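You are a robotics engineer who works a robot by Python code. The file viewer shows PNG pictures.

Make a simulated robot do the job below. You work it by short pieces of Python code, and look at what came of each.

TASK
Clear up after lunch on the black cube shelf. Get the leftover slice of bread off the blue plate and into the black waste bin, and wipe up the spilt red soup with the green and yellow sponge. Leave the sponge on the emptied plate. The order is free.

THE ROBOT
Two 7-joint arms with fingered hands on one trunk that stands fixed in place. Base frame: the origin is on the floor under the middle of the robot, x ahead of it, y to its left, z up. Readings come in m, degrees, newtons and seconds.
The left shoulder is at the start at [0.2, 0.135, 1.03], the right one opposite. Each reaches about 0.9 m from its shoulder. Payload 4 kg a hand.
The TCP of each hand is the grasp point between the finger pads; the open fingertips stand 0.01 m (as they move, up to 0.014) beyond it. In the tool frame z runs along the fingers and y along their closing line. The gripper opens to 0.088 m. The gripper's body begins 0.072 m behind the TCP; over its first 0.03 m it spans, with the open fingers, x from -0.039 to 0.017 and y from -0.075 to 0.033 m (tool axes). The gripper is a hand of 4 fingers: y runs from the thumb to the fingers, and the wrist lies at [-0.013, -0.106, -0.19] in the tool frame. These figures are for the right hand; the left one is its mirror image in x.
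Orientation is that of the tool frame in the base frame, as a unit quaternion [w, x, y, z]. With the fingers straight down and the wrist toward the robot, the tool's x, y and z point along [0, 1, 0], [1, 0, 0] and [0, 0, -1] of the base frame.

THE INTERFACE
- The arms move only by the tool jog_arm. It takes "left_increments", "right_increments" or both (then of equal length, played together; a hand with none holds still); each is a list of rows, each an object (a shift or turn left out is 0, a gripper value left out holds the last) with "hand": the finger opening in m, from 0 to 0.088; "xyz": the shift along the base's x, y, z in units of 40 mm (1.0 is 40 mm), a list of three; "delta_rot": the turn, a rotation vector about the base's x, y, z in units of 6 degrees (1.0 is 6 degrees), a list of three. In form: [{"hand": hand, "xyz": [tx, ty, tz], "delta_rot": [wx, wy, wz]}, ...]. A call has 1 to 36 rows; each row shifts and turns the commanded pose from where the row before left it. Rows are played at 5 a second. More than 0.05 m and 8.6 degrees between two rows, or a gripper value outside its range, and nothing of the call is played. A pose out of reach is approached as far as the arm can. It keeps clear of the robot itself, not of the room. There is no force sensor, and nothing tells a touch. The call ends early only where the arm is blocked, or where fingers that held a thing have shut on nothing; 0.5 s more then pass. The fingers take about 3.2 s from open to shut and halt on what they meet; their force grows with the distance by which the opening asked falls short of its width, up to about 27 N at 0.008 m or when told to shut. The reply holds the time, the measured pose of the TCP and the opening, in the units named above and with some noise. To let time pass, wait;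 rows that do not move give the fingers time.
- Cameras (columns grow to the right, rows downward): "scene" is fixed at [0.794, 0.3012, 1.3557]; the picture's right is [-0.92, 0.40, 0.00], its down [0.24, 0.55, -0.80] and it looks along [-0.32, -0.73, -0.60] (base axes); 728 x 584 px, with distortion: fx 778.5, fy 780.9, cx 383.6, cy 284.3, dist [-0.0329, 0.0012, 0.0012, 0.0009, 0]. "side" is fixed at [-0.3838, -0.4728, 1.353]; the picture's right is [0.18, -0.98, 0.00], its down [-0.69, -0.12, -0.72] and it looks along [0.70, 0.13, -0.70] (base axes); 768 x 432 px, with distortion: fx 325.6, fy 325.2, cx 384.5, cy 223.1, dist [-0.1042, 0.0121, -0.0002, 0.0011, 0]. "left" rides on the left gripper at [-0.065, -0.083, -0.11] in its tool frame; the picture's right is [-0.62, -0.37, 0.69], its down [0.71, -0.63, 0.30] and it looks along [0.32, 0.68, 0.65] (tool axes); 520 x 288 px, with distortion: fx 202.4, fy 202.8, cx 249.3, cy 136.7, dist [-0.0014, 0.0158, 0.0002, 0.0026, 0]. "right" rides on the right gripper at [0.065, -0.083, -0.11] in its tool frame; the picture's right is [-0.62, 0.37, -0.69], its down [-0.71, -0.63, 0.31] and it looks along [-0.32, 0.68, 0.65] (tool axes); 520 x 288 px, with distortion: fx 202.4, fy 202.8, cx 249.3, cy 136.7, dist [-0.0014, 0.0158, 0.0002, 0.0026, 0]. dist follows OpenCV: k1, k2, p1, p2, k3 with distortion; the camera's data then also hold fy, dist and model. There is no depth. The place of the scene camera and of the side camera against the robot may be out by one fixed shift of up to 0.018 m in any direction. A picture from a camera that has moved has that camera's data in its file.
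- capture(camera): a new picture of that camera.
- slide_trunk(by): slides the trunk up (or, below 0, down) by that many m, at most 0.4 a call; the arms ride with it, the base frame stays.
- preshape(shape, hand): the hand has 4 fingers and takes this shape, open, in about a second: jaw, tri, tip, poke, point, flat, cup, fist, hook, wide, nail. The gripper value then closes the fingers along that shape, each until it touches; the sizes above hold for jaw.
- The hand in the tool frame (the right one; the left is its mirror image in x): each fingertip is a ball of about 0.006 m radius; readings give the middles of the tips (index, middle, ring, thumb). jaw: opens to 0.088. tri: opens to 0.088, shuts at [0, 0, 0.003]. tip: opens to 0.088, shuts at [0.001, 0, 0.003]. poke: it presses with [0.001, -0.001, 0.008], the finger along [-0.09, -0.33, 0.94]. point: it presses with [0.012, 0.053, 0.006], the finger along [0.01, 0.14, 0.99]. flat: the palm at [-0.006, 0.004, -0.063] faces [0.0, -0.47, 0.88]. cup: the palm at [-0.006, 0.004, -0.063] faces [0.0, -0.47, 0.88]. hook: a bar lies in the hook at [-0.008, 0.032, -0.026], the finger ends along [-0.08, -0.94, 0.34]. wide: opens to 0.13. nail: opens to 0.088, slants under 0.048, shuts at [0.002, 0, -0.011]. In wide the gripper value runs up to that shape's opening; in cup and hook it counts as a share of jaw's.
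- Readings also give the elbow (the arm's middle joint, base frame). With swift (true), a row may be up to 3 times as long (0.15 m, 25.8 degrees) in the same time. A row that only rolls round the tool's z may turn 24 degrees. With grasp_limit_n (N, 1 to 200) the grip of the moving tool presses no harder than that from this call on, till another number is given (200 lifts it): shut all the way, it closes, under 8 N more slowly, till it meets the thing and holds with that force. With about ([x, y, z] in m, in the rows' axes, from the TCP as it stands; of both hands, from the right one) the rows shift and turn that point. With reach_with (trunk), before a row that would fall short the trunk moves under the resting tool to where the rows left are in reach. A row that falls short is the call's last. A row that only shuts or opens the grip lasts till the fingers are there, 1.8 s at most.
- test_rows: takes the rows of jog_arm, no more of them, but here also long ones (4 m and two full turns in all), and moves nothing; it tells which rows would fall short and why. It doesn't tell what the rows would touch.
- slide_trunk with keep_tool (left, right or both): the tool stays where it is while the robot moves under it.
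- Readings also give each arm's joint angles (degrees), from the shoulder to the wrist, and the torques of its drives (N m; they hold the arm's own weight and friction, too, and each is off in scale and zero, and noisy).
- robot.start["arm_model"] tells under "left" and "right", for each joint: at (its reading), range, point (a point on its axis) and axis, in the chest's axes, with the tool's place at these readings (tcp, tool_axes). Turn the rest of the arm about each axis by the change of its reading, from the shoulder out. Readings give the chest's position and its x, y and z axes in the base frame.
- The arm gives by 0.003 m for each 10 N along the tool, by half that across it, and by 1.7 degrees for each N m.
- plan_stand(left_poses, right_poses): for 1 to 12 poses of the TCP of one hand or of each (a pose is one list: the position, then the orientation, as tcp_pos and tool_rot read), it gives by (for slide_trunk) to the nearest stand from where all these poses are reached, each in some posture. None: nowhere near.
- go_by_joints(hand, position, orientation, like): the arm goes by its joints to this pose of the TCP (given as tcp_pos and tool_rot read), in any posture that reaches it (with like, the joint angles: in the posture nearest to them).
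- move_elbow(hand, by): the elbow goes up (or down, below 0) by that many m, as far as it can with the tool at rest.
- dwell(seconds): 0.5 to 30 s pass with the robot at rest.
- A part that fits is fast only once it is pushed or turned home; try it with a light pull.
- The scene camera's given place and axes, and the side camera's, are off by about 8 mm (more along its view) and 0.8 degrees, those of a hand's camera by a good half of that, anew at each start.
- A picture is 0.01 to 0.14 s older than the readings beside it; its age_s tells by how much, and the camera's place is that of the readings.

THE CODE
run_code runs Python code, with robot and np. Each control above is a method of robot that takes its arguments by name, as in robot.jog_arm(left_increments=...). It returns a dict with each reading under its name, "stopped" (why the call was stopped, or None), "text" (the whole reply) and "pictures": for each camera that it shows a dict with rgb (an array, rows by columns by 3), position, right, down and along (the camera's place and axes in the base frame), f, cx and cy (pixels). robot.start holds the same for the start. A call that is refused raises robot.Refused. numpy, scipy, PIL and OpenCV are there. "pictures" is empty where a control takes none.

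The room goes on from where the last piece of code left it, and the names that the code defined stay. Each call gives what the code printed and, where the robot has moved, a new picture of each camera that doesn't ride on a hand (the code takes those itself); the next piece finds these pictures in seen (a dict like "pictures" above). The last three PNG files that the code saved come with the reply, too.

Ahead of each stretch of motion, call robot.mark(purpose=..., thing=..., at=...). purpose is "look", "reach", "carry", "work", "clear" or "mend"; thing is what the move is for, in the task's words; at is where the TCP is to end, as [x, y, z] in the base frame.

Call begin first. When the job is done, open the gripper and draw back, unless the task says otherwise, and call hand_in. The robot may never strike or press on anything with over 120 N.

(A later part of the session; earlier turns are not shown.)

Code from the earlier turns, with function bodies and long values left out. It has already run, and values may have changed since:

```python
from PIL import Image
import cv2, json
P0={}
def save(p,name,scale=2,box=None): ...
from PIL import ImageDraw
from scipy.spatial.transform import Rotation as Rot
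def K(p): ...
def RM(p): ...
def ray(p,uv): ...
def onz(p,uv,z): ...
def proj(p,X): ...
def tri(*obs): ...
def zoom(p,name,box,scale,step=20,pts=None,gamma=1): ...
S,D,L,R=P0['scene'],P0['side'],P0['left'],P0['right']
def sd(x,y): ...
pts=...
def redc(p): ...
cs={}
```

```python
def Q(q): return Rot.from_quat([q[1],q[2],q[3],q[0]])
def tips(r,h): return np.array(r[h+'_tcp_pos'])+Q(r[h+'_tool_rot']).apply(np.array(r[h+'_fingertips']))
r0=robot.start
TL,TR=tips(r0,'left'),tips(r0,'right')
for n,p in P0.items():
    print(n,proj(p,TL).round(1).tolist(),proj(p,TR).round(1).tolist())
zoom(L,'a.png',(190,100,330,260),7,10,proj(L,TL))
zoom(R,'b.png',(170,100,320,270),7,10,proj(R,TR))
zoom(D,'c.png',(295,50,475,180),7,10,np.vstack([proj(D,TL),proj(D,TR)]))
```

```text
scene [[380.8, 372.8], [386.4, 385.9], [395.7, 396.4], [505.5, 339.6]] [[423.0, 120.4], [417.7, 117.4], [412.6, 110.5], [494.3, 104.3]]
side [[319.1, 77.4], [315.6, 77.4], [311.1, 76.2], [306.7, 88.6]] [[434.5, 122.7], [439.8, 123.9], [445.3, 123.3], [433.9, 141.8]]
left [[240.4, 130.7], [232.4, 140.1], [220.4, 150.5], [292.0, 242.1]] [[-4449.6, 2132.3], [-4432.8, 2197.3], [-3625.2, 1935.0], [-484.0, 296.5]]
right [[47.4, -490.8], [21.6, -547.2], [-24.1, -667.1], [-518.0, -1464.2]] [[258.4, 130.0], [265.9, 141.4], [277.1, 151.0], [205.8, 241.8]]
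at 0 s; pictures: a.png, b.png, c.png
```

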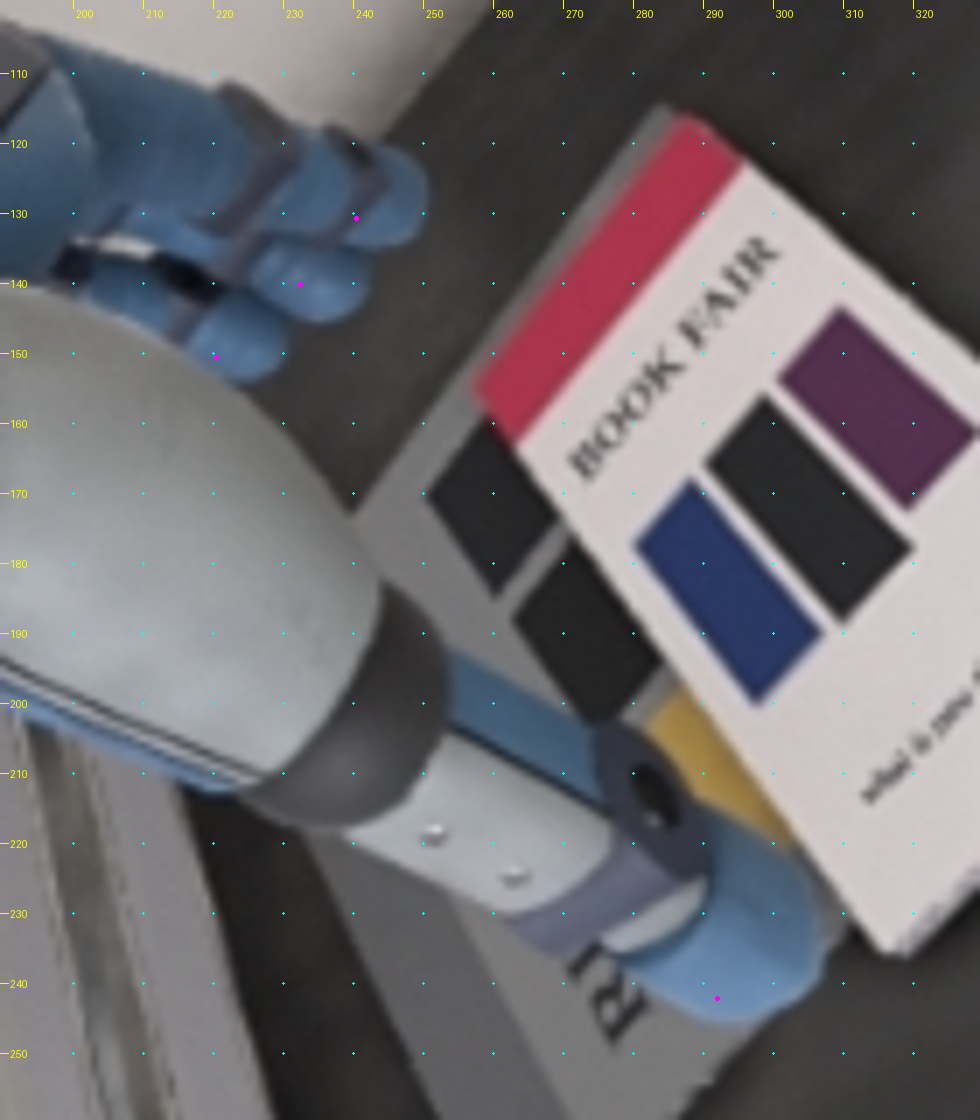

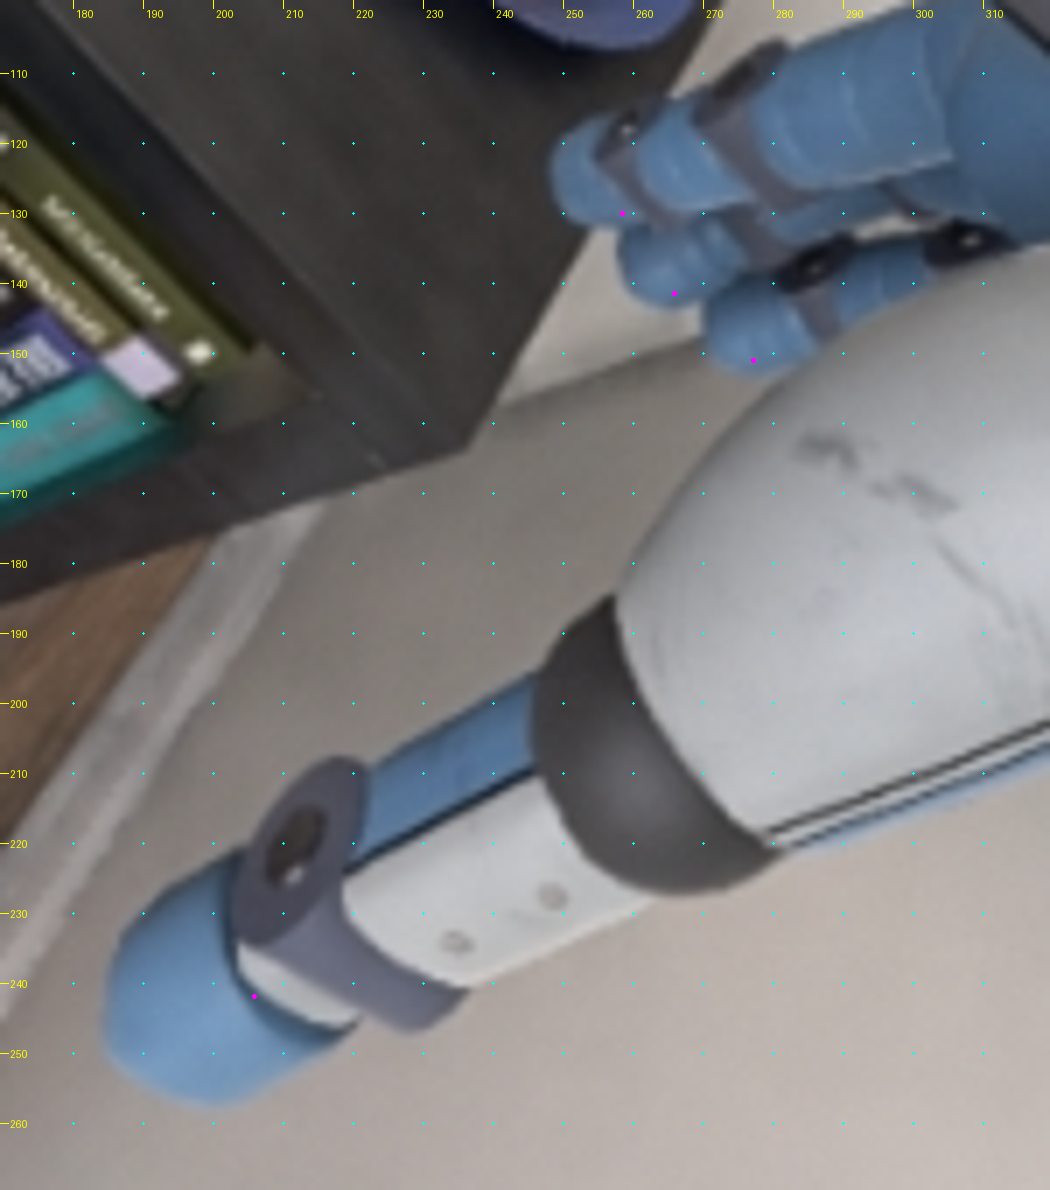

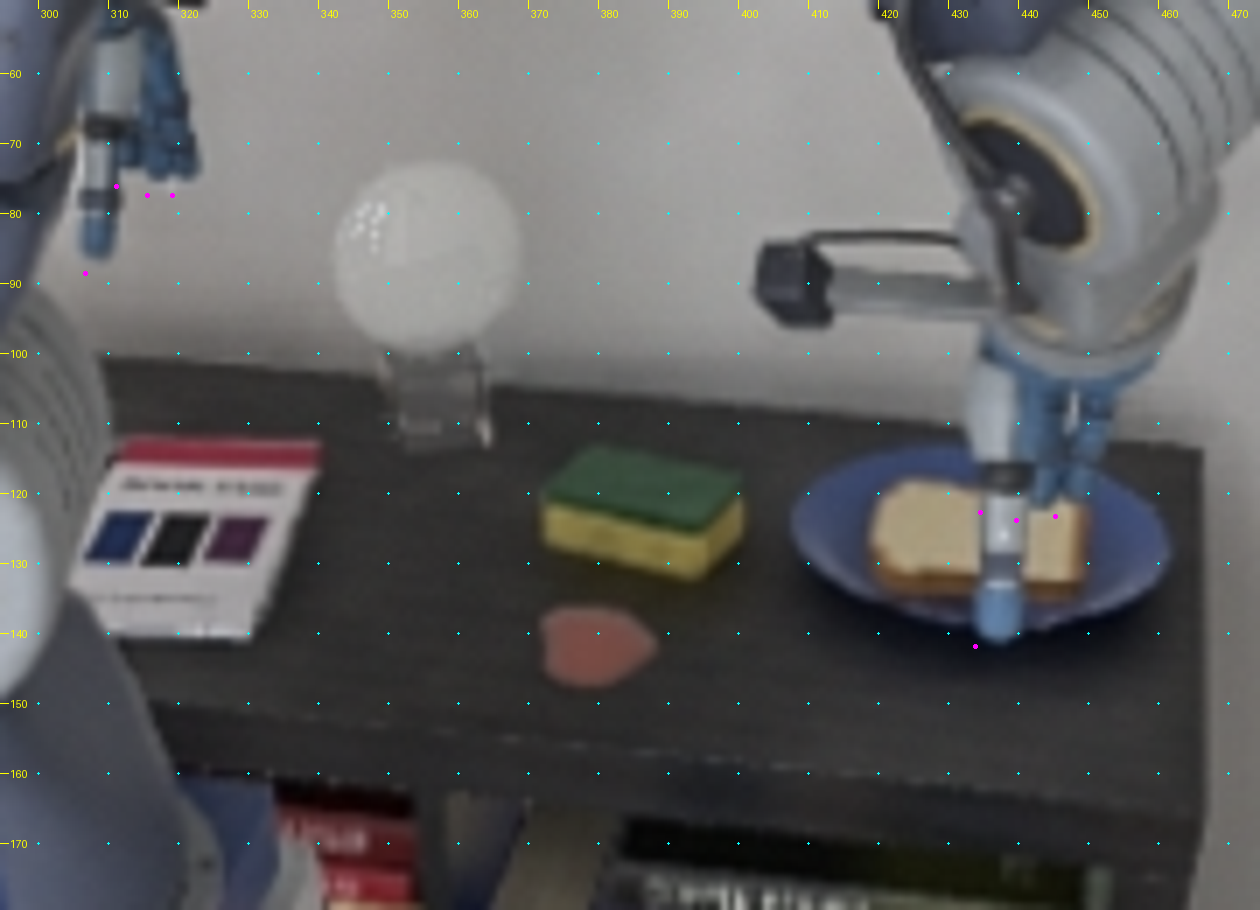

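```python
from scipy.optimize import least_squares
def corr(p,x):
    q=dict(p);M=RM(p);q['position']=np.array(p['position'])+M@x[:3]
    M2=M@Rot.from_rotvec(x[3:6]).as_matrix();q['right'],q['down'],q['along']=M2.T;return q
views={'S':('scene',S),'D':('side',D),'L':('left',L),'R':('right',R)}
known=[('S',TL[1],(386,353),2.5),('S',TL[2],(398,362),2),('S',TL[3],(511.5,303.5),2),
('S',TR[0],(428.5,87.5),1.5),('S',TR[1],(421.5,85),2),('S',TR[3],(501.5,71.5),1.5),
('D',TL[0],(321.5,73.5),.7),('D',TL[1],(317.5,73.6),.7),('D',TL[3],(308.4,84.3),.7),
('D',TR[1],(443.3,119.7),.7),('D',TR[2],(448.5,119),.7),('D',TR[3],(437.2,138),.7),
('L',TL[0],(243.5,128),1.5),('L',TL[1],(235,138.5),1.5),('L',TL[2],(223.5,147),1.5),('L',TL[3],(293.5,232),2.5),
('R',TR[0],(255.5,124.5),1.5),('R',TR[1],(265,136.5),1.5),('R',TR[2],(277,146),1.5),('R',TR[3],(198.5,243),2.5)]
def cen(n,p):
    W=np.array([onz(p,u,.77) for u in cs[n]]);M=cv2.moments((W[:,:2]*1000).astype(np.float32))
    return tuple(proj(p,[M['m10']/M['m00']/1000,M['m01']/M['m00']/1000,.77])[0])
free={
'shelf_far_right':{'S':(16.5,282),'R':(281.7,82.5),'D':(466.3,113.8)},
'shelf_near_right':{'S':(311,214),'R':(236,163.5),'D':(466.6,165.5)},
'soup':{n:cen(n,views[n][1]) for n in 'SDLR'},
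'sp_n-':{'S':(241.5,350.5),'L':(430.5,23.5),'R':(197.5,24),'D':(394.5,124.5)},
'sp_f-':{'S':(179,356.5),'L':(402,5),'R':(217.5,23),'D':(401.3,117)},
'sp_f+':{'S':(172.5,425),'L':(345,49.5),'D':(379.5,112.7)},
'sp_n+':{'S':(241,418),'L':(362.5,71),'D':(371.5,119.7)},
'bread_n-':{'S':(200,257.5),'R':(251,96),'D':(449,132.7)},
'bread_f-':{'S':(120,276),'R':(263.3,80.5)},
'flyer':{'S':(420,485.5),'L':(370.5,186),'D':(330.3,140.7)},
'purple_n-':{'S':(360,526),'L':(329.5,161.3),'D':(330,130)},
'purple_f-':{'S':(304,551),'L':(310,143),'D':(333,123.3)},
'purple_n+':{'S':(376,550),'L':(319.3,172.7),'D':(323.3,130)},
'purple_f+':{'S':(318,577),'L':(300.5,153.7),'D':(326.8,123.2)},
'shelf_foot':{'D':(438.7,293.3),'R':(129,198.5)},
'bin_f+':{'S':(579,443),'D':(373.5,310)},
'bin_f-':{'S':(493,377),'D':(429.5,305)},
'bin_n-':{'S':(586,315),'D':(445,378.5)},
'bin_n+':{'S':(672,372),'D':(380.5,386)},
}
CN=['scene','side','left','right']
def BA(views,known,free,extra=None,verbose=True):
    names=list(free)
    X0=np.array([tri(*[(views[v][1],uv) for v,uv in free[n].items()])[0] for n in names])
    def f(x):
        C={c:x[6*i:6*i+6] for i,c in enumerate(CN)};X=dict(zip(names,x[24:].reshape(-1,3)))
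        V={k:corr(p,C[c]) for k,(c,p) in views.items()};res=[]
        for c in CN:
            s=(.012,np.radians(.7)) if c in('scene','side') else (.0035,np.radians(.4))
            res+=list(C[c][:3]/s[0])+list(C[c][3:]/s[1])
        for v,Xk,uv,s in known: res+=list((proj(V[v],Xk)[0]-uv)/s)
        for n in names:
            for v,uv in free[n].items(): res+=list((proj(V[v],X[n])[0]-uv)/(1.2 if views[v][0]=='scene' else .8))
        if extra: res+=extra(X)
        return np.array(res)
    s=least_squares(f,np.r_[np.zeros(24),X0.ravel()],loss='soft_l1',x_scale=.01)
    C={c:s.x[6*i:6*i+6] for i,c in enumerate(CN)};X=dict(zip(names,s.x[24:].reshape(-1,3)))
    sdv=np.sqrt(np.diag(np.linalg.inv(s.jac.T@s.jac)))[24:].reshape(-1,3)
    if verbose:
        print('cost',s.cost)
        for c in CN: print(c,C[c][:3],np.degrees(C[c][3:]))
        for i,n in enumerate(names): print(n,X[n],sdv[i],{v:(proj(corr(views[v][1],C[views[v][0]]),X[n])[0]-uv).round(1).tolist() for v,uv in free[n].items()})
        print([(v,(proj(corr(views[v][1],C[views[v][0]]),Xk)[0]-uv).round(1).tolist()) for v,Xk,uv,s_ in known])
    return C,X
def extra(X): return [(X['soup'][2]-X['shelf_far_right'][2])/.001,(X['soup'][2]-X['shelf_near_right'][2])/.001,X['shelf_foot'][2]/.003,
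  (X['shelf_foot'][0]-X['shelf_near_right'][0])/.003,(X['shelf_foot'][1]-X['shelf_near_right'][1])/.003]+[(X[a][2]-X['sp_n-'][2])/.001 for a in('sp_f-','sp_f+','sp_n+')]+[(X[a][2]-X['bin_n-'][2])/.002 for a in('bin_f-','bin_f+','bin_n+')]
C,X=BA(views,known,free,extra)
```

```text
cost 18.22954458162529
scene [0.0009 0.009  0.0071] [-1.6965 -0.3453 -0.2089]
side [-0.0049  0.0062  0.0095] [-0.1168 -0.0496 -0.2459]
left [-0.0025  0.002  -0.0082] [-0.1246  0.1345  0.0533]
right [0.0013 0.004  0.0052] [0.0321 0.2561 0.0561]
shelf_far_right [ 0.9201 -0.5709  0.7424] [0.0035 0.0032 0.002 ] {'S': [0.2, -0.0], 'R': [0.2, -0.1], 'D': [-0.0, -0.5]}
shelf_near_right [ 0.5324 -0.5703  0.7425] [0.002  0.0022 0.0019] {'S': [-0.2, -0.7], 'R': [-0.3, -0.2], 'D': [-0.2, -0.0]}
soup [ 0.6233 -0.2653  0.7426] [0.0016 0.0014 0.0018] {'S': [-0.2, 0.5], 'D': [0.4, 0.0], 'L': [0.0, -0.2], 'R': [-0.6, 0.2]}
sp_n- [ 0.6984 -0.3057  0.7748] [0.0019 0.0016 0.0017] {'S': [-0.3, 0.3], 'L': [0.4, 0.4], 'R': [1.4, -0.9], 'D': [0.0, 0.3]}
sp_f- [ 0.7605 -0.3224  0.7748] [0.0022 0.0017 0.0017] {'S': [0.5, 0.2], 'L': [-0.3, -0.4], 'R': [0.0, -0.1], 'D': [0.2, 0.6]}
sp_f+ [ 0.7856 -0.232   0.7747] [0.0023 0.0016 0.0018] {'S': [0.2, 0.0], 'L': [-0.1, -0.2], 'D': [-0.1, 0.0]}
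sp_n+ [ 0.7233 -0.2145  0.775 ] [0.0019 0.0015 0.0018] {'S': [-0.2, 0.3], 'L': [0.3, 0.1], 'D': [0.0, -0.2]}
bread_n- [ 0.7003 -0.5033  0.7622] [0.0024 0.0023 0.0022] {'S': [-0.2, -0.2], 'R': [0.0, 0.1], 'D': [-0.4, 0.2]}
bread_f- [ 0.7982 -0.5066  0.7603] [0.0028 0.003  0.0026] {'S': [0.1, 0.1], 'R': [0.2, -0.0]}
flyer [ 0.5889 -0.0929  0.7497] [0.0015 0.0013 0.0022] {'S': [0.2, 0.1], 'L': [0.1, -0.1], 'D': [-0.0, -0.2]}
purple_n- [ 0.6567 -0.0726  0.7531] [0.0017 0.0014 0.0022] {'S': [0.0, -0.0], 'L': [-0.2, 0.2], 'D': [0.5, 0.1]}
purple_f- [ 0.7097 -0.0684  0.7531] [0.0019 0.0015 0.0022] {'S': [0.2, 0.0], 'L': [-0.2, 0.0], 'D': [0.6, 0.1]}
purple_n+ [ 0.6532 -0.0459  0.7527] [0.0017 0.0015 0.0022] {'S': [-0.5, -0.2], 'L': [-0.0, 0.6], 'D': [0.1, 0.1]}
purple_f+ [ 0.707  -0.0411  0.753 ] [0.0019 0.0015 0.0023] {'S': [-0.2, -0.1], 'L': [0.1, 0.2], 'D': [-0.1, -0.0]}
shelf_foot [ 0.5334 -0.5688  0.0001] [0.0033 0.0035 0.0029] {'D': [0.0, 0.1], 'R': [0.2, 0.5]}
bin_f+ [ 0.1824 -0.3274  0.3566] [0.0029 0.0027 0.0048] {'S': [0.1, 0.1], 'D': [0.1, -0.1]}
bin_f- [ 0.2371 -0.5132  0.3563] [0.0031 0.0031 0.0049] {'S': [-0.0, -0.3], 'D': [-0.2, -0.1]}
bin_n- [-0.0077 -0.584   0.3566] [0.0033 0.0034 0.0049] {'S': [0.2, 1.1], 'D': [0.5, 0.1]}
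bin_n+ [-0.0626 -0.3982  0.3562] [0.0033 0.0029 0.0051] {'S': [-0.0, -0.3], 'D': [-0.1, -0.1]}
[('S', [3.5, -2.1]), ('S', [0.8, -0.7]), ('S', [-1.2, 1.9]), ('S', [-0.4, -0.2]), ('S', [1.3, -0.6]), ('S', [-0.8, -0.1]), ('D', [-0.6, -0.3]), ('D', [-0.1, -0.4]), ('D', [0.1, -0.0]), ('D', [-0.3, 0.3]), ('D', [0.1, 0.4]), ('D', [-0.0, -0.3]), ('L', [-0.5, 0.4]), ('L', [0.2, -1.0]), ('L', [0.2, 0.5]), ('L', [-0.7, -0.8]), ('R', [0.8, 0.8]), ('R', [-1.0, 0.7]), ('R', [-1.4, 1.1]), ('R', [2.1, -3.4])]
at 0 s; pictures: none, as the robot has not moved
```

```python
Sc,Dc,Lc,Rc=[corr(P0[c],C[c]) for c in CN]
ZT=.7425
def ortho(p,z,x0,x1,y0,y1,res=.0004,grid=.02,gamma=.8,pts=None):
    # up = +x, left = +y
    xs=np.arange(x1,x0,-res);ys=np.arange(y1,y0,-res)
    G=np.stack(list(np.meshgrid(xs,ys,indexing='ij'))+[np.full((len(xs),len(ys)),z)],-1).reshape(-1,3)
    c=(G-p['position'])@RM(p);a=c[:,0]/c[:,2];b=c[:,1]/c[:,2];k1,k2,p1,p2,k3=p['dist'];r2=a*a+b*b;g=1+k1*r2+k2*r2*r2
    u=(a*g+2*p1*a*b+p2*(r2+2*a*a))*p['f']+p['cx'];v=(b*g+p1*(r2+2*b*b)+2*p2*a*b)*p['fy']+p['cy']
    im=cv2.remap(((np.asarray(p['rgb'])/255.)**gamma*255).astype(np.uint8),u.reshape(len(xs),-1).astype(np.float32),v.reshape(len(xs),-1).astype(np.float32),cv2.INTER_CUBIC)
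    im=Image.fromarray(im);d=ImageDraw.Draw(im)
    for x in np.arange(np.ceil(x0/grid)*grid,x1,grid):
        d.text((2,(x1-x)/res-5),'%.2f'%x,fill='yellow')
        for y in np.arange(np.ceil(y0/grid)*grid,y1,grid):
            U,V=(y1-y)/res,(x1-x)/res;d.ellipse([U-1,V-1,U+1,V+1],fill='cyan')
    for y in np.arange(np.ceil(y0/grid)*grid,y1,grid): d.text(((y1-y)/res-12,2),'%.2f'%y,fill='yellow')
    if pts is not None:
        for q in pts:
            U,V=(y1-q[1])/res,(x1-q[0])/res;d.ellipse([U-3,V-3,U+3,V+3],fill='magenta')
    return im
def hcat(ims,name):
    o=Image.new('RGB',(sum(i.width for i in ims),max(i.height for i in ims)));x=0
    for i in ims:o.paste(i,(x,0));x+=i.width
    o.save(name)
hcat([ortho(p,.762,.63,.87,-.57,-.33) for p in (Sc,Rc)],'a.png')
def bluec(p,seed):
    a=p['rgb'].astype(int);m=((a[...,2]-a[...,0]>18)&(a[...,2]>55)).astype(np.uint8)
    _,lab=cv2.connectedComponents(m);mm=(lab==lab[seed[1],seed[0]]).astype(np.uint8)
    c=max(cv2.findContours(mm,0,1)[0],key=len);return cv2.convexHull(c)[:,0].astype(float)
rimS=[(70+x/4-.5,225+y/4-.5) for x,y in [(48,330),(65,262),(120,190),(205,133),(330,86),(460,70),(600,95),(700,160),(737,245),(715,330),(640,405),(500,472),(340,503),(200,488),(100,435),(60,385)]]
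rimR=[(120+x/6-.5,y/6-.5) for x,y in [(645,215),(590,240),(567,310),(580,400),(630,500),(700,585),(780,635),(840,642),(895,600),(908,530),(885,430),(830,335),(760,263),(700,226)]]
def fr(x): return np.array([np.linalg.norm(onz(p,u,x[2])[:2]-x[:2])-x[3] for p,us in((Sc,rimS),(Rc,rimR)) for u in us])
s=least_squares(fr,[.75,-.45,.76,.09]);print(s.x,np.std(s.fun));PL=s.x
# bread bottom edge towards scene camera
top=onz(Sc,(175,323.5),.762);print(top)
for z in (.744,.746,.748,.75,.752): print(z,proj(Sc,[top[0],top[1],z]))
hcat([ortho(p,ZT,.52,.82,-.38,-.16,res=.0005) for p in (Sc,Lc,Rc)],'b.png')
```

```text
[ 0.7497 -0.4498  0.7634  0.1003] 0.0013995459450526551
[ 0.7536 -0.3917  0.762 ]
0.744 [[177.6554 335.3458]]
0.746 [[177.3624 334.0459]]
0.748 [[177.0686 332.7422]]
0.75 [[176.774  331.4348]]
0.752 [[176.4787 330.1238]]
at 0 s; pictures: a.png, b.png
```

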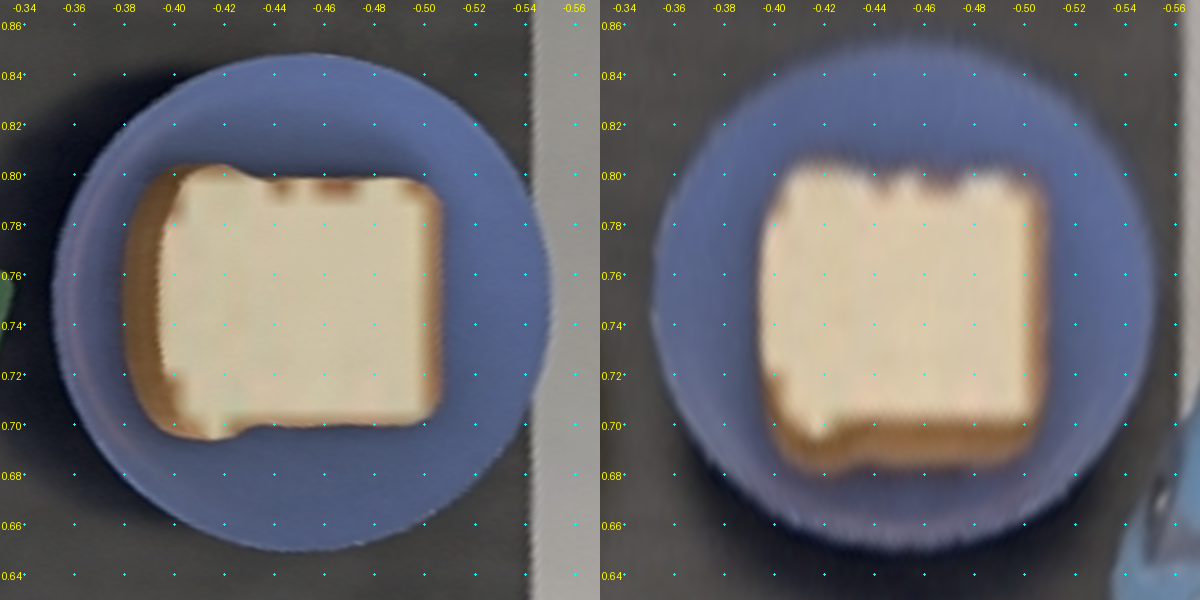

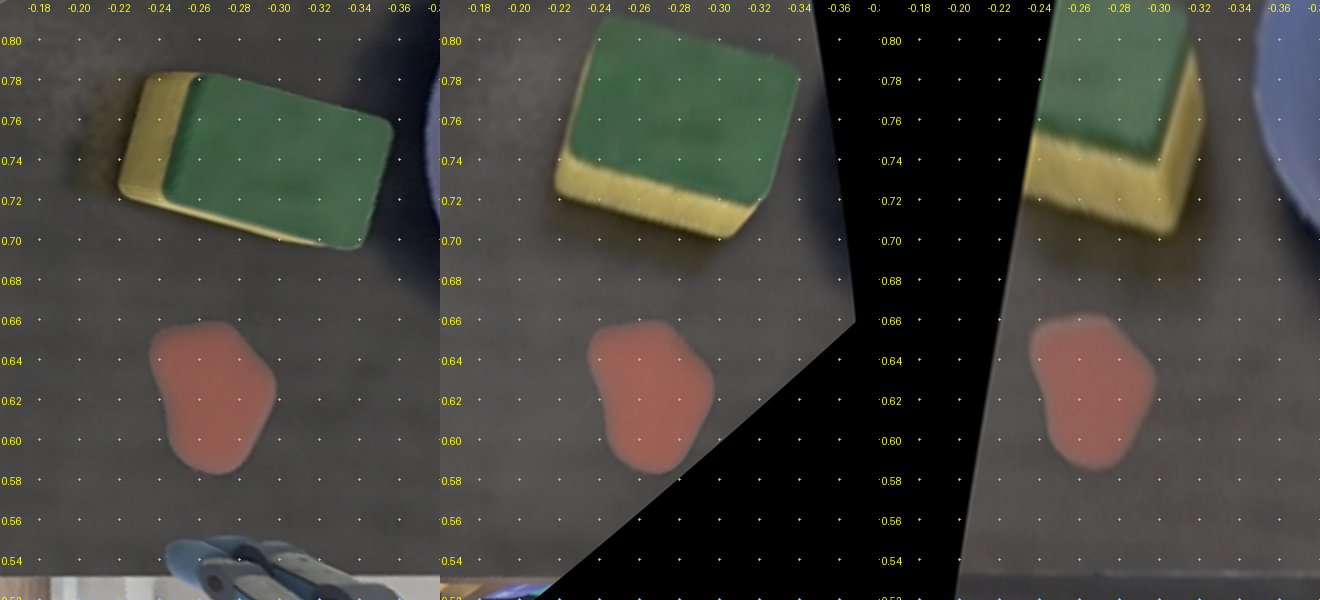

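```python
R0=Rot.from_matrix(np.array([[0,1,0],[1,0,0],[0,0,-1.]]).T)
def ori(yaw=0,pitch=0,roll=0): return Rot.from_euler('z',yaw,degrees=True)*Rot.from_euler('y',pitch,degrees=True)*Rot.from_euler('x',roll,degrees=True)*R0
def wq(r):
    q=r.as_quat();return [float(q[3]),float(q[0]),float(q[1]),float(q[2])]
def row(p0,r0_,p1,r1,hand=None):
    d={'xyz':((np.array(p1)-p0)/.04).tolist(),'delta_rot':(np.degrees((r1*r0_.inv()).as_rotvec())/6).tolist()}
    if hand is not None:d['hand']=float(hand)
    return d
def cur(h): return np.array(last[h+'_tcp_pos']),Q(last[h+'_tool_rot'])
last=robot.start
def test(h,wps):
    p,r=cur(h);rows=[]
    for a,b in wps: rows.append(row(p,r,a,b));p,r=np.array(a),b
    print(robot.test_rows(**{h+'_increments':rows})['text'])
for yaw in (0,-74,-110):
    print('yaw',yaw)
    test('right',[((.7495,-.45,.81),ori()),((.7495,-.45,.755),ori()),((.7495,-.45,.84),ori()),((.45,-.5,.84),ori(yaw/2)),((.15,-.5,.7),ori(yaw)),((.087,-.456,.55),ori(yaw)),((.087,-.456,.45),ori(yaw)),((.087,-.456,.40),ori(yaw)),((.087,-.456,.35),ori(yaw))])
print('left')
test('left',[((.742,-.269,.82),ori(-15.3)),((.742,-.269,.76),ori(-15.3)),((.58,-.265,.76),ori(-15.3)),((.75,-.45,.82),ori(-30)),((.75,-.45,.768),ori(-30))])
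print('award',tri((Sc,(104,483)),(Dc,(355.5,86))))
print('platform corner',tri((Sc,(614,258)),(Dc,(341,173))))
zoom(D,'a.png',(200,120,480,432),4,20)
```

```text
yaw 0
right hand would fall short: row 6, 7 (row 6: joint 1, 7 at its end (1 is at the shoulder); short by 0.044 m and 1.0 degrees; another posture of the arm reaches the last pose; with reach_with the robot looks for a place from which the rows are in reach)
right fingertips at the last pose, as now bent (base frame): [[0.134, -0.451, 0.351], [0.135, -0.465, 0.349], [0.135, -0.479, 0.352], [0.035, -0.456, 0.351]]
yaw -74
every row is in reach
right fingertips at the last pose, as now bent (base frame): [[0.104, -0.501, 0.351], [0.091, -0.506, 0.349], [0.077, -0.51, 0.352], [0.072, -0.408, 0.351]]
yaw -110
every row is in reach
right fingertips at the last pose, as now bent (base frame): [[0.073, -0.503, 0.351], [0.06, -0.5, 0.349], [0.047, -0.495, 0.352], [0.103, -0.409, 0.351]]
left
left hand would fall short: row 4, 5 (row 4: the arm is stretched; short by 0.013 m and 1.0 degrees; no clear posture reaches the last pose from here; with reach_with the robot looks for a place from which the rows are in reach)
left fingertips at the last pose, as now bent (base frame): [[0.789, -0.478, 0.767], [0.797, -0.467, 0.766], [0.804, -0.454, 0.769], [0.706, -0.425, 0.768]]
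award (array([ 0.8476, -0.1245,  0.8495]), array([0.0002, 0.0002]))
platform corner (array([ 0.2948, -0.2255,  0.8331]), array([0.0001, 0.0001]))
at 0 s; pictures: scene, side, a.png
```

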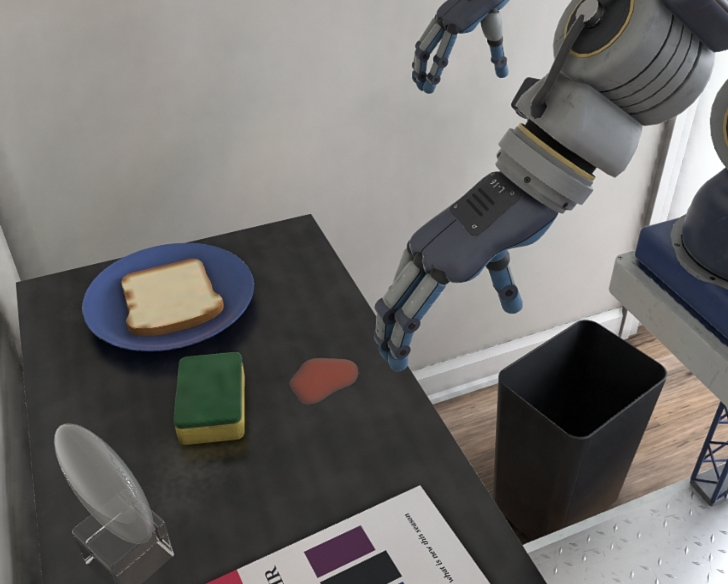

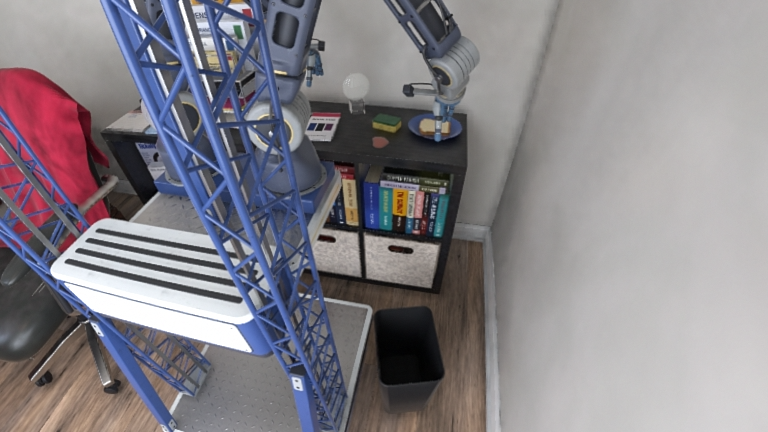

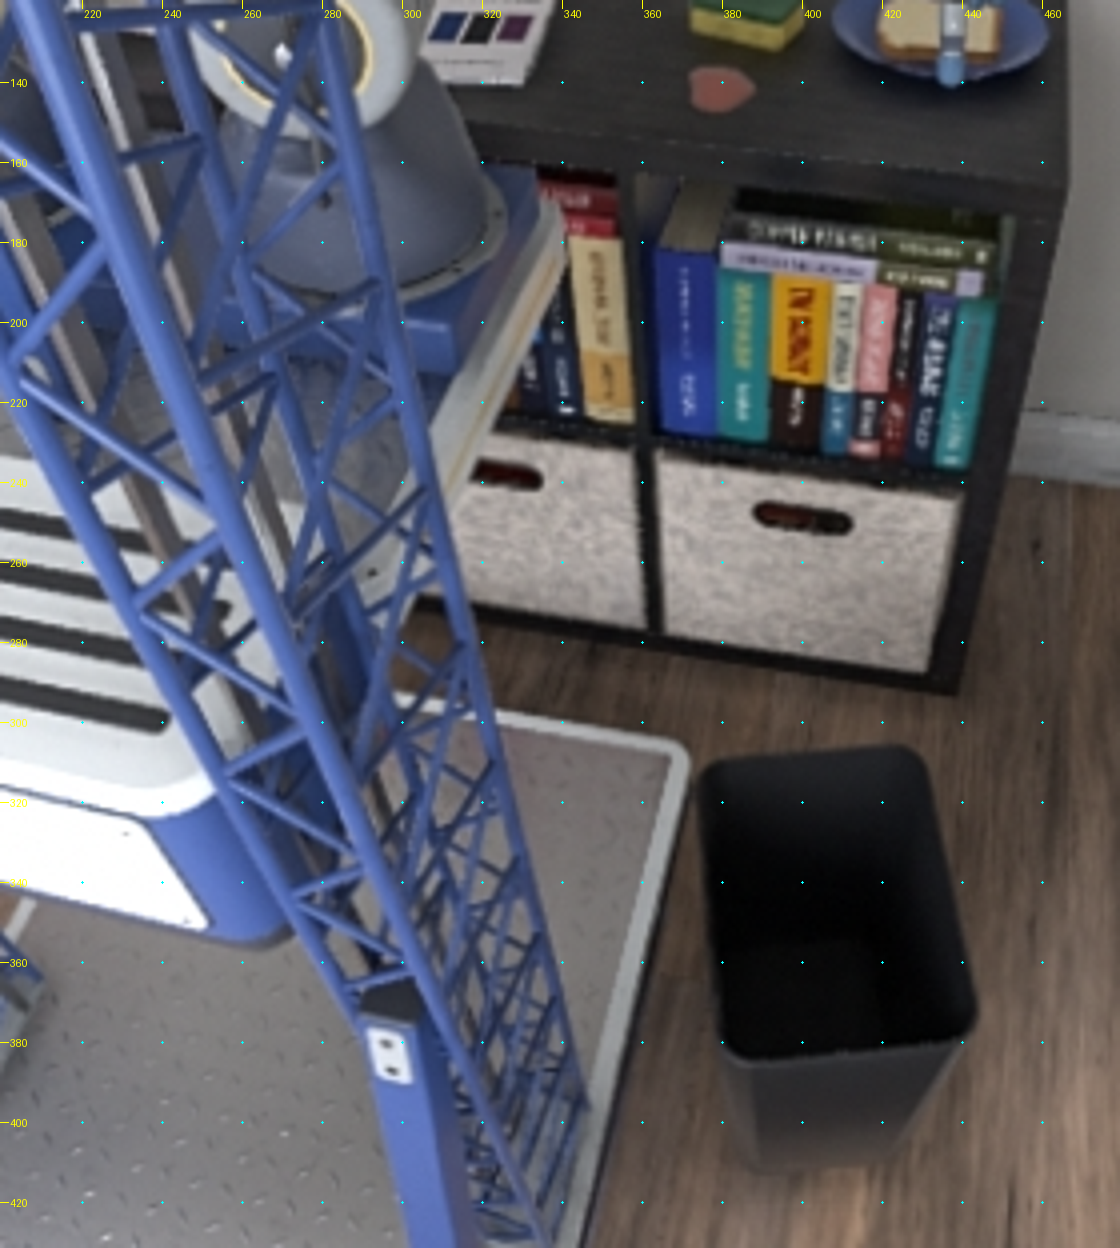

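```python
from scipy.interpolate import PchipInterpolator
from scipy.spatial.transform import Slerp
CMD={h:cur(h) for h in('left','right')}
def path(h,wps,step=.04,deg=7,hand=None,ease=True,n=None,start=None):
    p,r=start or CMD[h]
    Ps=np.array([p]+[w[0] for w in wps],float);Rs=Rot.concatenate([r]+[w[1] for w in wps])
    seg=[max(np.linalg.norm(Ps[i+1]-Ps[i])/step,np.degrees((Rs[i+1]*Rs[i].inv()).magnitude())/deg,1e-3) for i in range(len(wps))]
    T=np.r_[0,np.cumsum(seg)];f=PchipInterpolator(T,Ps);sl=Slerp(T,Rs)
    n=n or int(np.ceil(T[-1]))+(2 if ease else 0)
    w=np.ones(n)
    if ease and n>3: w[0]=.4;w[1]=.8;w[-1]=.3;w[-2]=.7
    ts=np.clip(np.cumsum(w)/w.sum()*T[-1],0,T[-1]);rows=[]
    for t in ts:
        a,b=f(t),sl(t);rows.append(row(p,r,a,b,hand));p,r=a,b
    return rows,(p,r)
def rep(h):
    r=last;print('t',r['t'],'stopped',r['stopped'],'pos',r[h+'_tcp_pos'],'rot',r[h+'_tool_rot'],'w',r[h+'_width'])
    print(' q',r[h+'_joint angles'],'tau',r[h+'_joint torques'],'elbow',r[h+'_elbow'],'chest',r['chest position'])
    print(' tips',tips(r,h).round(4).tolist())
def go(h,wps,kw={},**k):
    global last
    rows,end=path(h,wps,**k)
    last=robot.jog_arm(**{h+'_increments':rows},**kw);CMD[h]=end
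    if last['stopped']: CMD[h]=cur(h);print(last['text'])
    rep(h)
def cap(c): return robot.capture(camera=c)['pictures'][c]
print('wall',onz(Dc,(484,300),0),onz(Dc,(486,420),0))
robot.mark(purpose='reach',thing='slice of bread',at=[.7495,-.451,.755])
last=robot.preshape(shape='wide',hand='right');rep('right')
go('right',[((.66,-.455,.87),ori()),((.7495,-.451,.80),ori())],hand=.12)
R1=cap('right');S1=cap('scene');D1=cap('side');r1=last
save(R1,'a.png',2.5)
zoom(S1,'b.png',(60,150,320,380),4,pts=proj(Sc,tips(last,'right')))
```

```text
wall [ 0.5332 -0.7873  0.    ] [-0.0058 -0.7883  0.    ]
t 0.9 stopped None pos [0.3627, -0.4659, 0.9553] rot [0.0, 0.707, 0.707, -0.001] w 0.124
 q [78.5, 13.1, -2.6, 127.9, 54.7, 47.5, -122.4] tau [0.63, -11.62, 0.07, -3.82, 0.2, 0.28, -0.07] elbow [0.2242, -0.2504, 1.3742] chest [0.2004, -0.0008, 1.0298]
 tips [[0.4318, -0.4607, 0.9653], [0.4332, -0.4746, 0.9655], [0.4321, -0.4888, 0.9676], [0.2926, -0.4658, 0.9675]]
t 4.8 stopped None pos [0.7496, -0.4498, 0.8018] rot [-0.001, 0.707, 0.707, 0.0] w 0.1198
 q [40.2, 54.4, 5.7, 85.0, 59.4, 20.0, -91.2] tau [0.23, -22.71, 0.77, -4.4, 0.0, 0.15, 0.01] elbow [0.4387, -0.3336, 1.2126] chest [0.2008, -0.0009, 1.0297]
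 tips [[0.8159, -0.445, 0.8097], [0.8162, -0.4588, 0.8082], [0.8162, -0.4729, 0.812], [0.6834, -0.4501, 0.8099]]
at 5 s; pictures: scene, side, a.png, b.png
```

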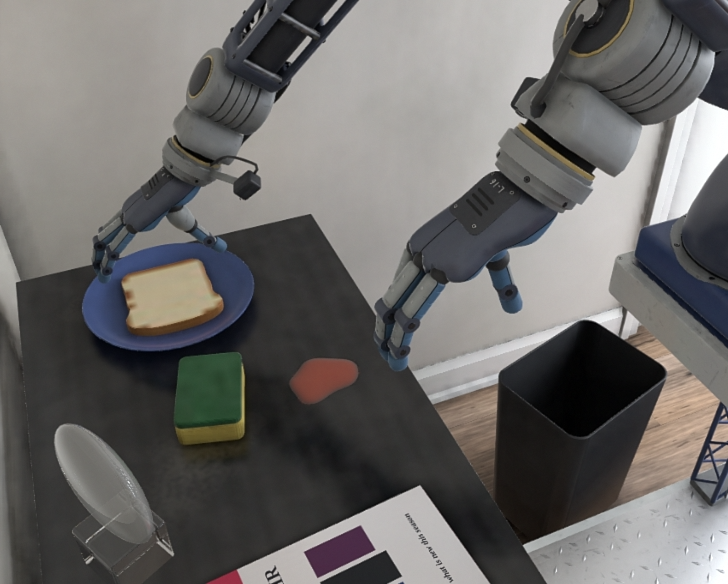

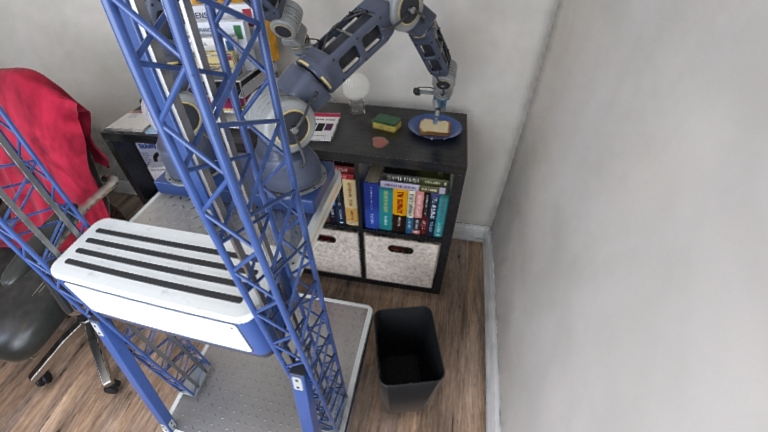

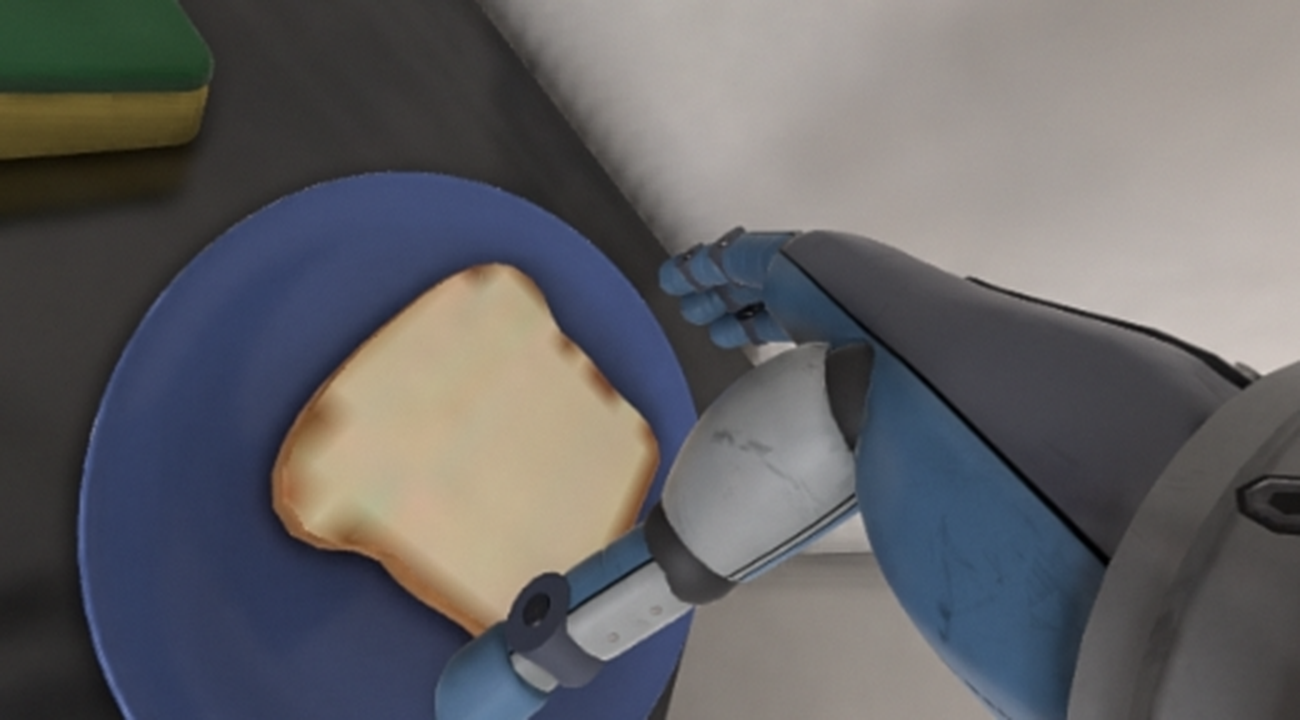

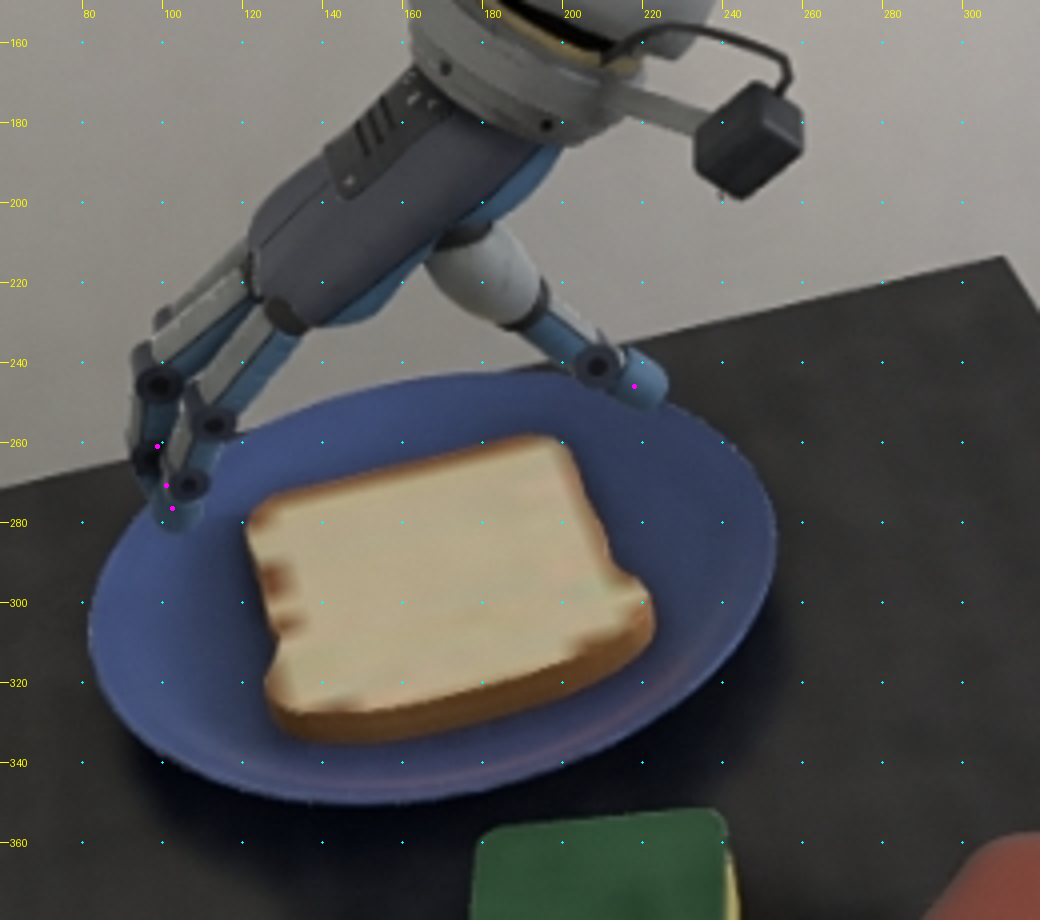

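```python
R1c=corr(R1,C['right'])
hcat([ortho(p,.762,.63,.87,-.57,-.33) for p in (Sc,R1c)],'a.png')
rimR1=[(x/2.5-.5,y/2.5-.5) for x,y in [(400,171),(300,187),(200,252),(130,340),(88,450),(79,530),(90,640),(120,710),(500,187),(600,252),(660,325),(692,395)]]
def fr(x): return np.array([np.linalg.norm(onz(p,u,x[2])[:2]-x[:2])-x[3] for p,us in((Sc,rimS),(R1c,rimR1)) for u in us])
s=least_squares(fr,[.75,-.45,.76,.09]);print(s.x,np.std(s.fun))
f2=lambda x,y:(x/2.5-.5,y/2.5-.5)
print(tri((Sc,(130,305.5)),(R1c,f2(567,346))))
print(tri((Sc,(127,293.5)),(R1c,f2(603,385))))
print(tri((Sc,(207,311.5)),(R1c,f2(320,412))))
print(tri((Sc,(144.5,326)),(R1c,f2(478,272))))
print(last['right_fingertips'])
zoom(R1,'b.png',(0,0,290,288),4,pts=proj(R1c,[X['sp_f-'],[*X['sp_f-'][:2],ZT],[.92,-.45,ZT],[.92,-.40,ZT],[.92,-.5,ZT]]),gamma=.7)
```

```text
[ 0.7496 -0.4487  0.7638  0.0996] 0.0008650750327487654
(array([ 0.7954, -0.4425,  0.7623]), array([0.0005, 0.0005]))
(array([ 0.7952, -0.4647,  0.763 ]), array([0.0008, 0.0008]))
(array([ 0.7165, -0.3968,  0.7634]), array([0.0008, 0.0008]))
(array([ 0.7862, -0.3988,  0.7639]), array([0.0001, 0.0001]))
[[0.0048, 0.0663, -0.008], [-0.009, 0.0666, -0.0065], [-0.0231, 0.0666, -0.0103], [-0.0003, -0.0662, -0.008]]
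at 5 s; pictures: a.png, b.png
```

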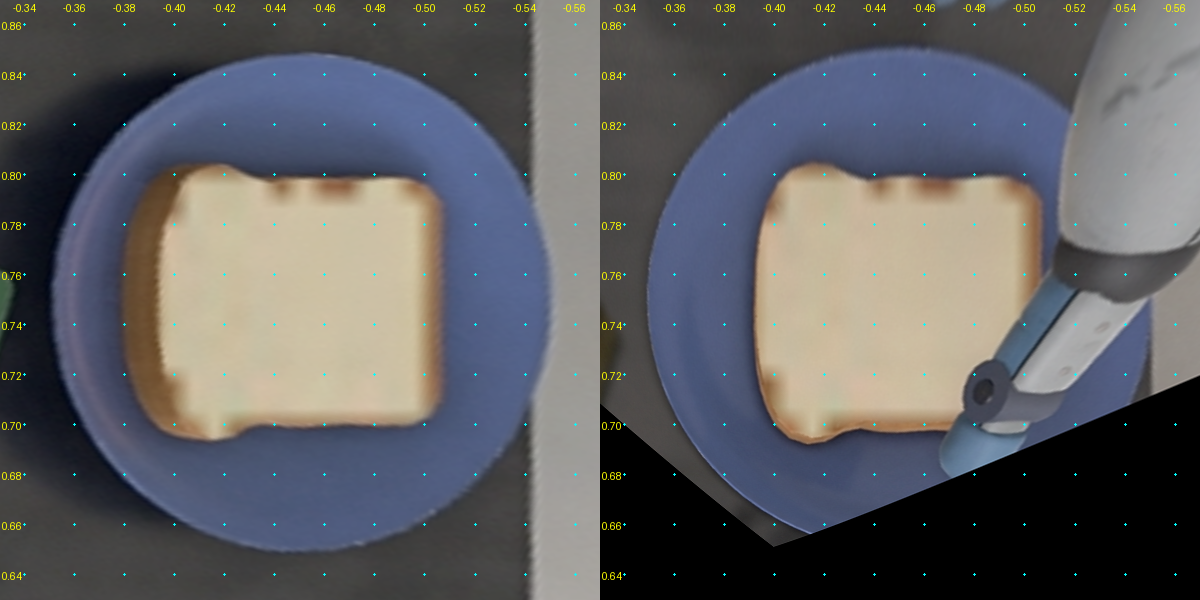

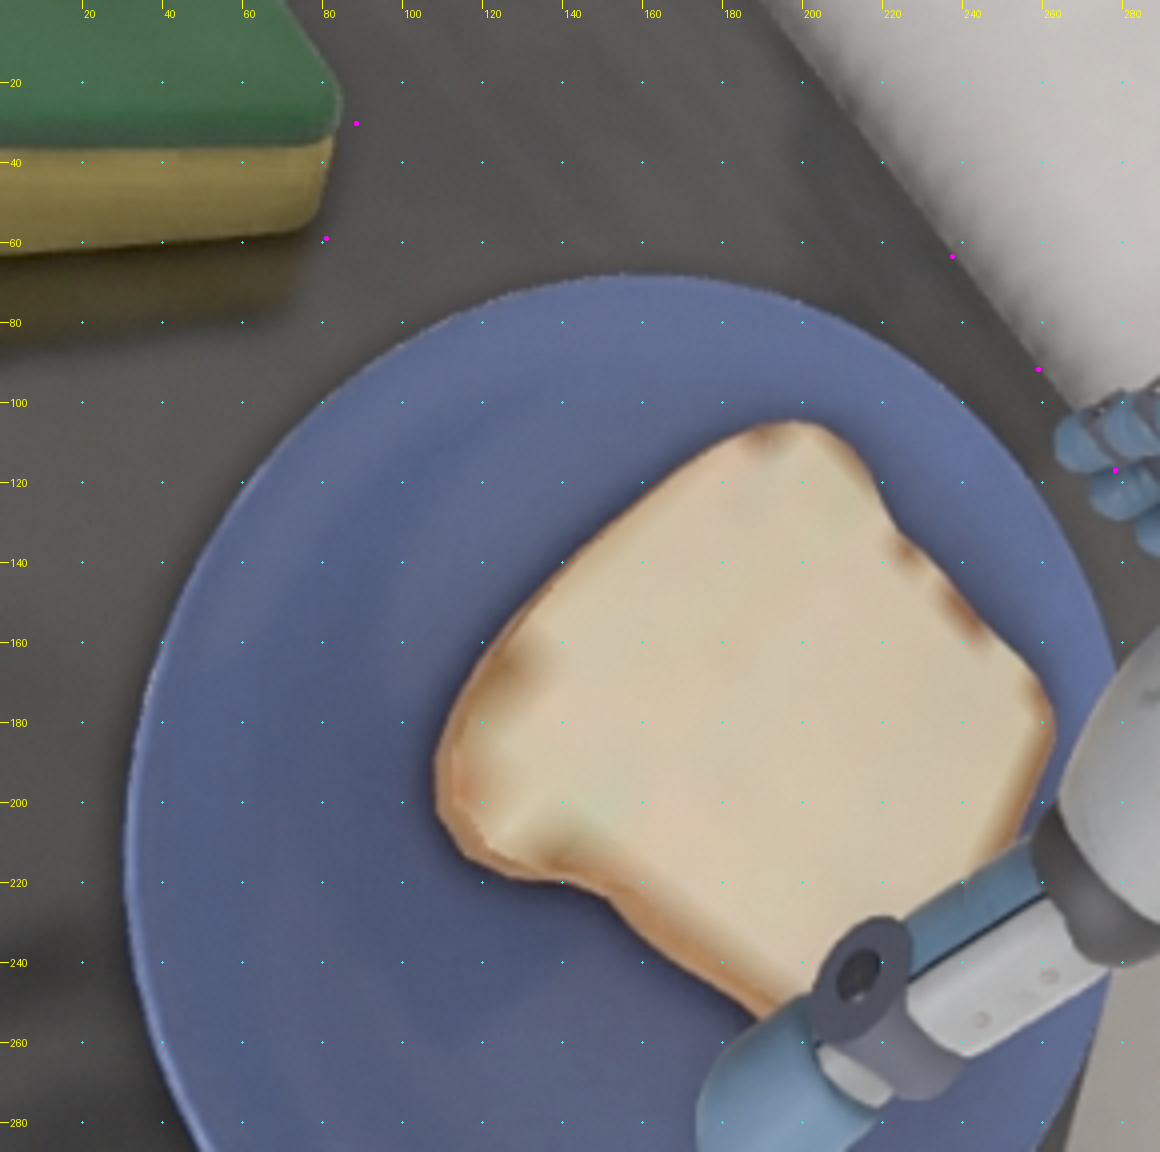

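```python
last=robot.capture(camera='scene');rep('right')
go('right',[((.749,-.450,.7555),ori())],hand=.112,step=.015)
R2=cap('right');S2=cap('scene')
save(R2,'a.png',2.5)
zoom(S2,'b.png',(70,210,270,360),6,pts=proj(Sc,tips(last,'right')))
```

```text
Traceback (most recent call last):
  File "code10", line 2, in <module>
    last=robot.capture(camera='scene');rep('right')
                                       ~~~^^^^^^^^^
  File "code8", line 18, in rep
    r=last;print('t',r['t'],'stopped',r['stopped'],'pos',r[h+'_tcp_pos'],'rot',r[h+'_tool_rot'],'w',r[h+'_width'])
                     ~^^^^^
KeyError: 't'
at 5 s; pictures: none, as the robot has not moved
```

```python
last=r1
go('right',[((.749,-.450,.7555),ori())],hand=.112,step=.015)
R2=cap('right');S2=cap('scene')
save(R2,'a.png',2.5)
zoom(S2,'b.png',(70,210,270,360),6,pts=proj(Sc,tips(last,'right')))
```

```text
t 6.2 stopped None pos [0.7482, -0.4513, 0.7584] rot [0.0, 0.707, 0.707, -0.001] w 0.113
 q [43.8, 59.7, 11.2, 84.2, 61.3, 15.3, -97.5] tau [0.83, -22.02, 2.13, -3.94, 0.04, 0.08, -0.11] elbow [0.4432, -0.3581, 1.1771] chest [0.2008, -0.0009, 1.0297]
 tips [[0.8093, -0.4462, 0.7629], [0.8106, -0.4602, 0.7628], [0.8107, -0.474, 0.7658], [0.6862, -0.4509, 0.7638]]
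at 6 s; pictures: scene, side, a.png, b.png
```

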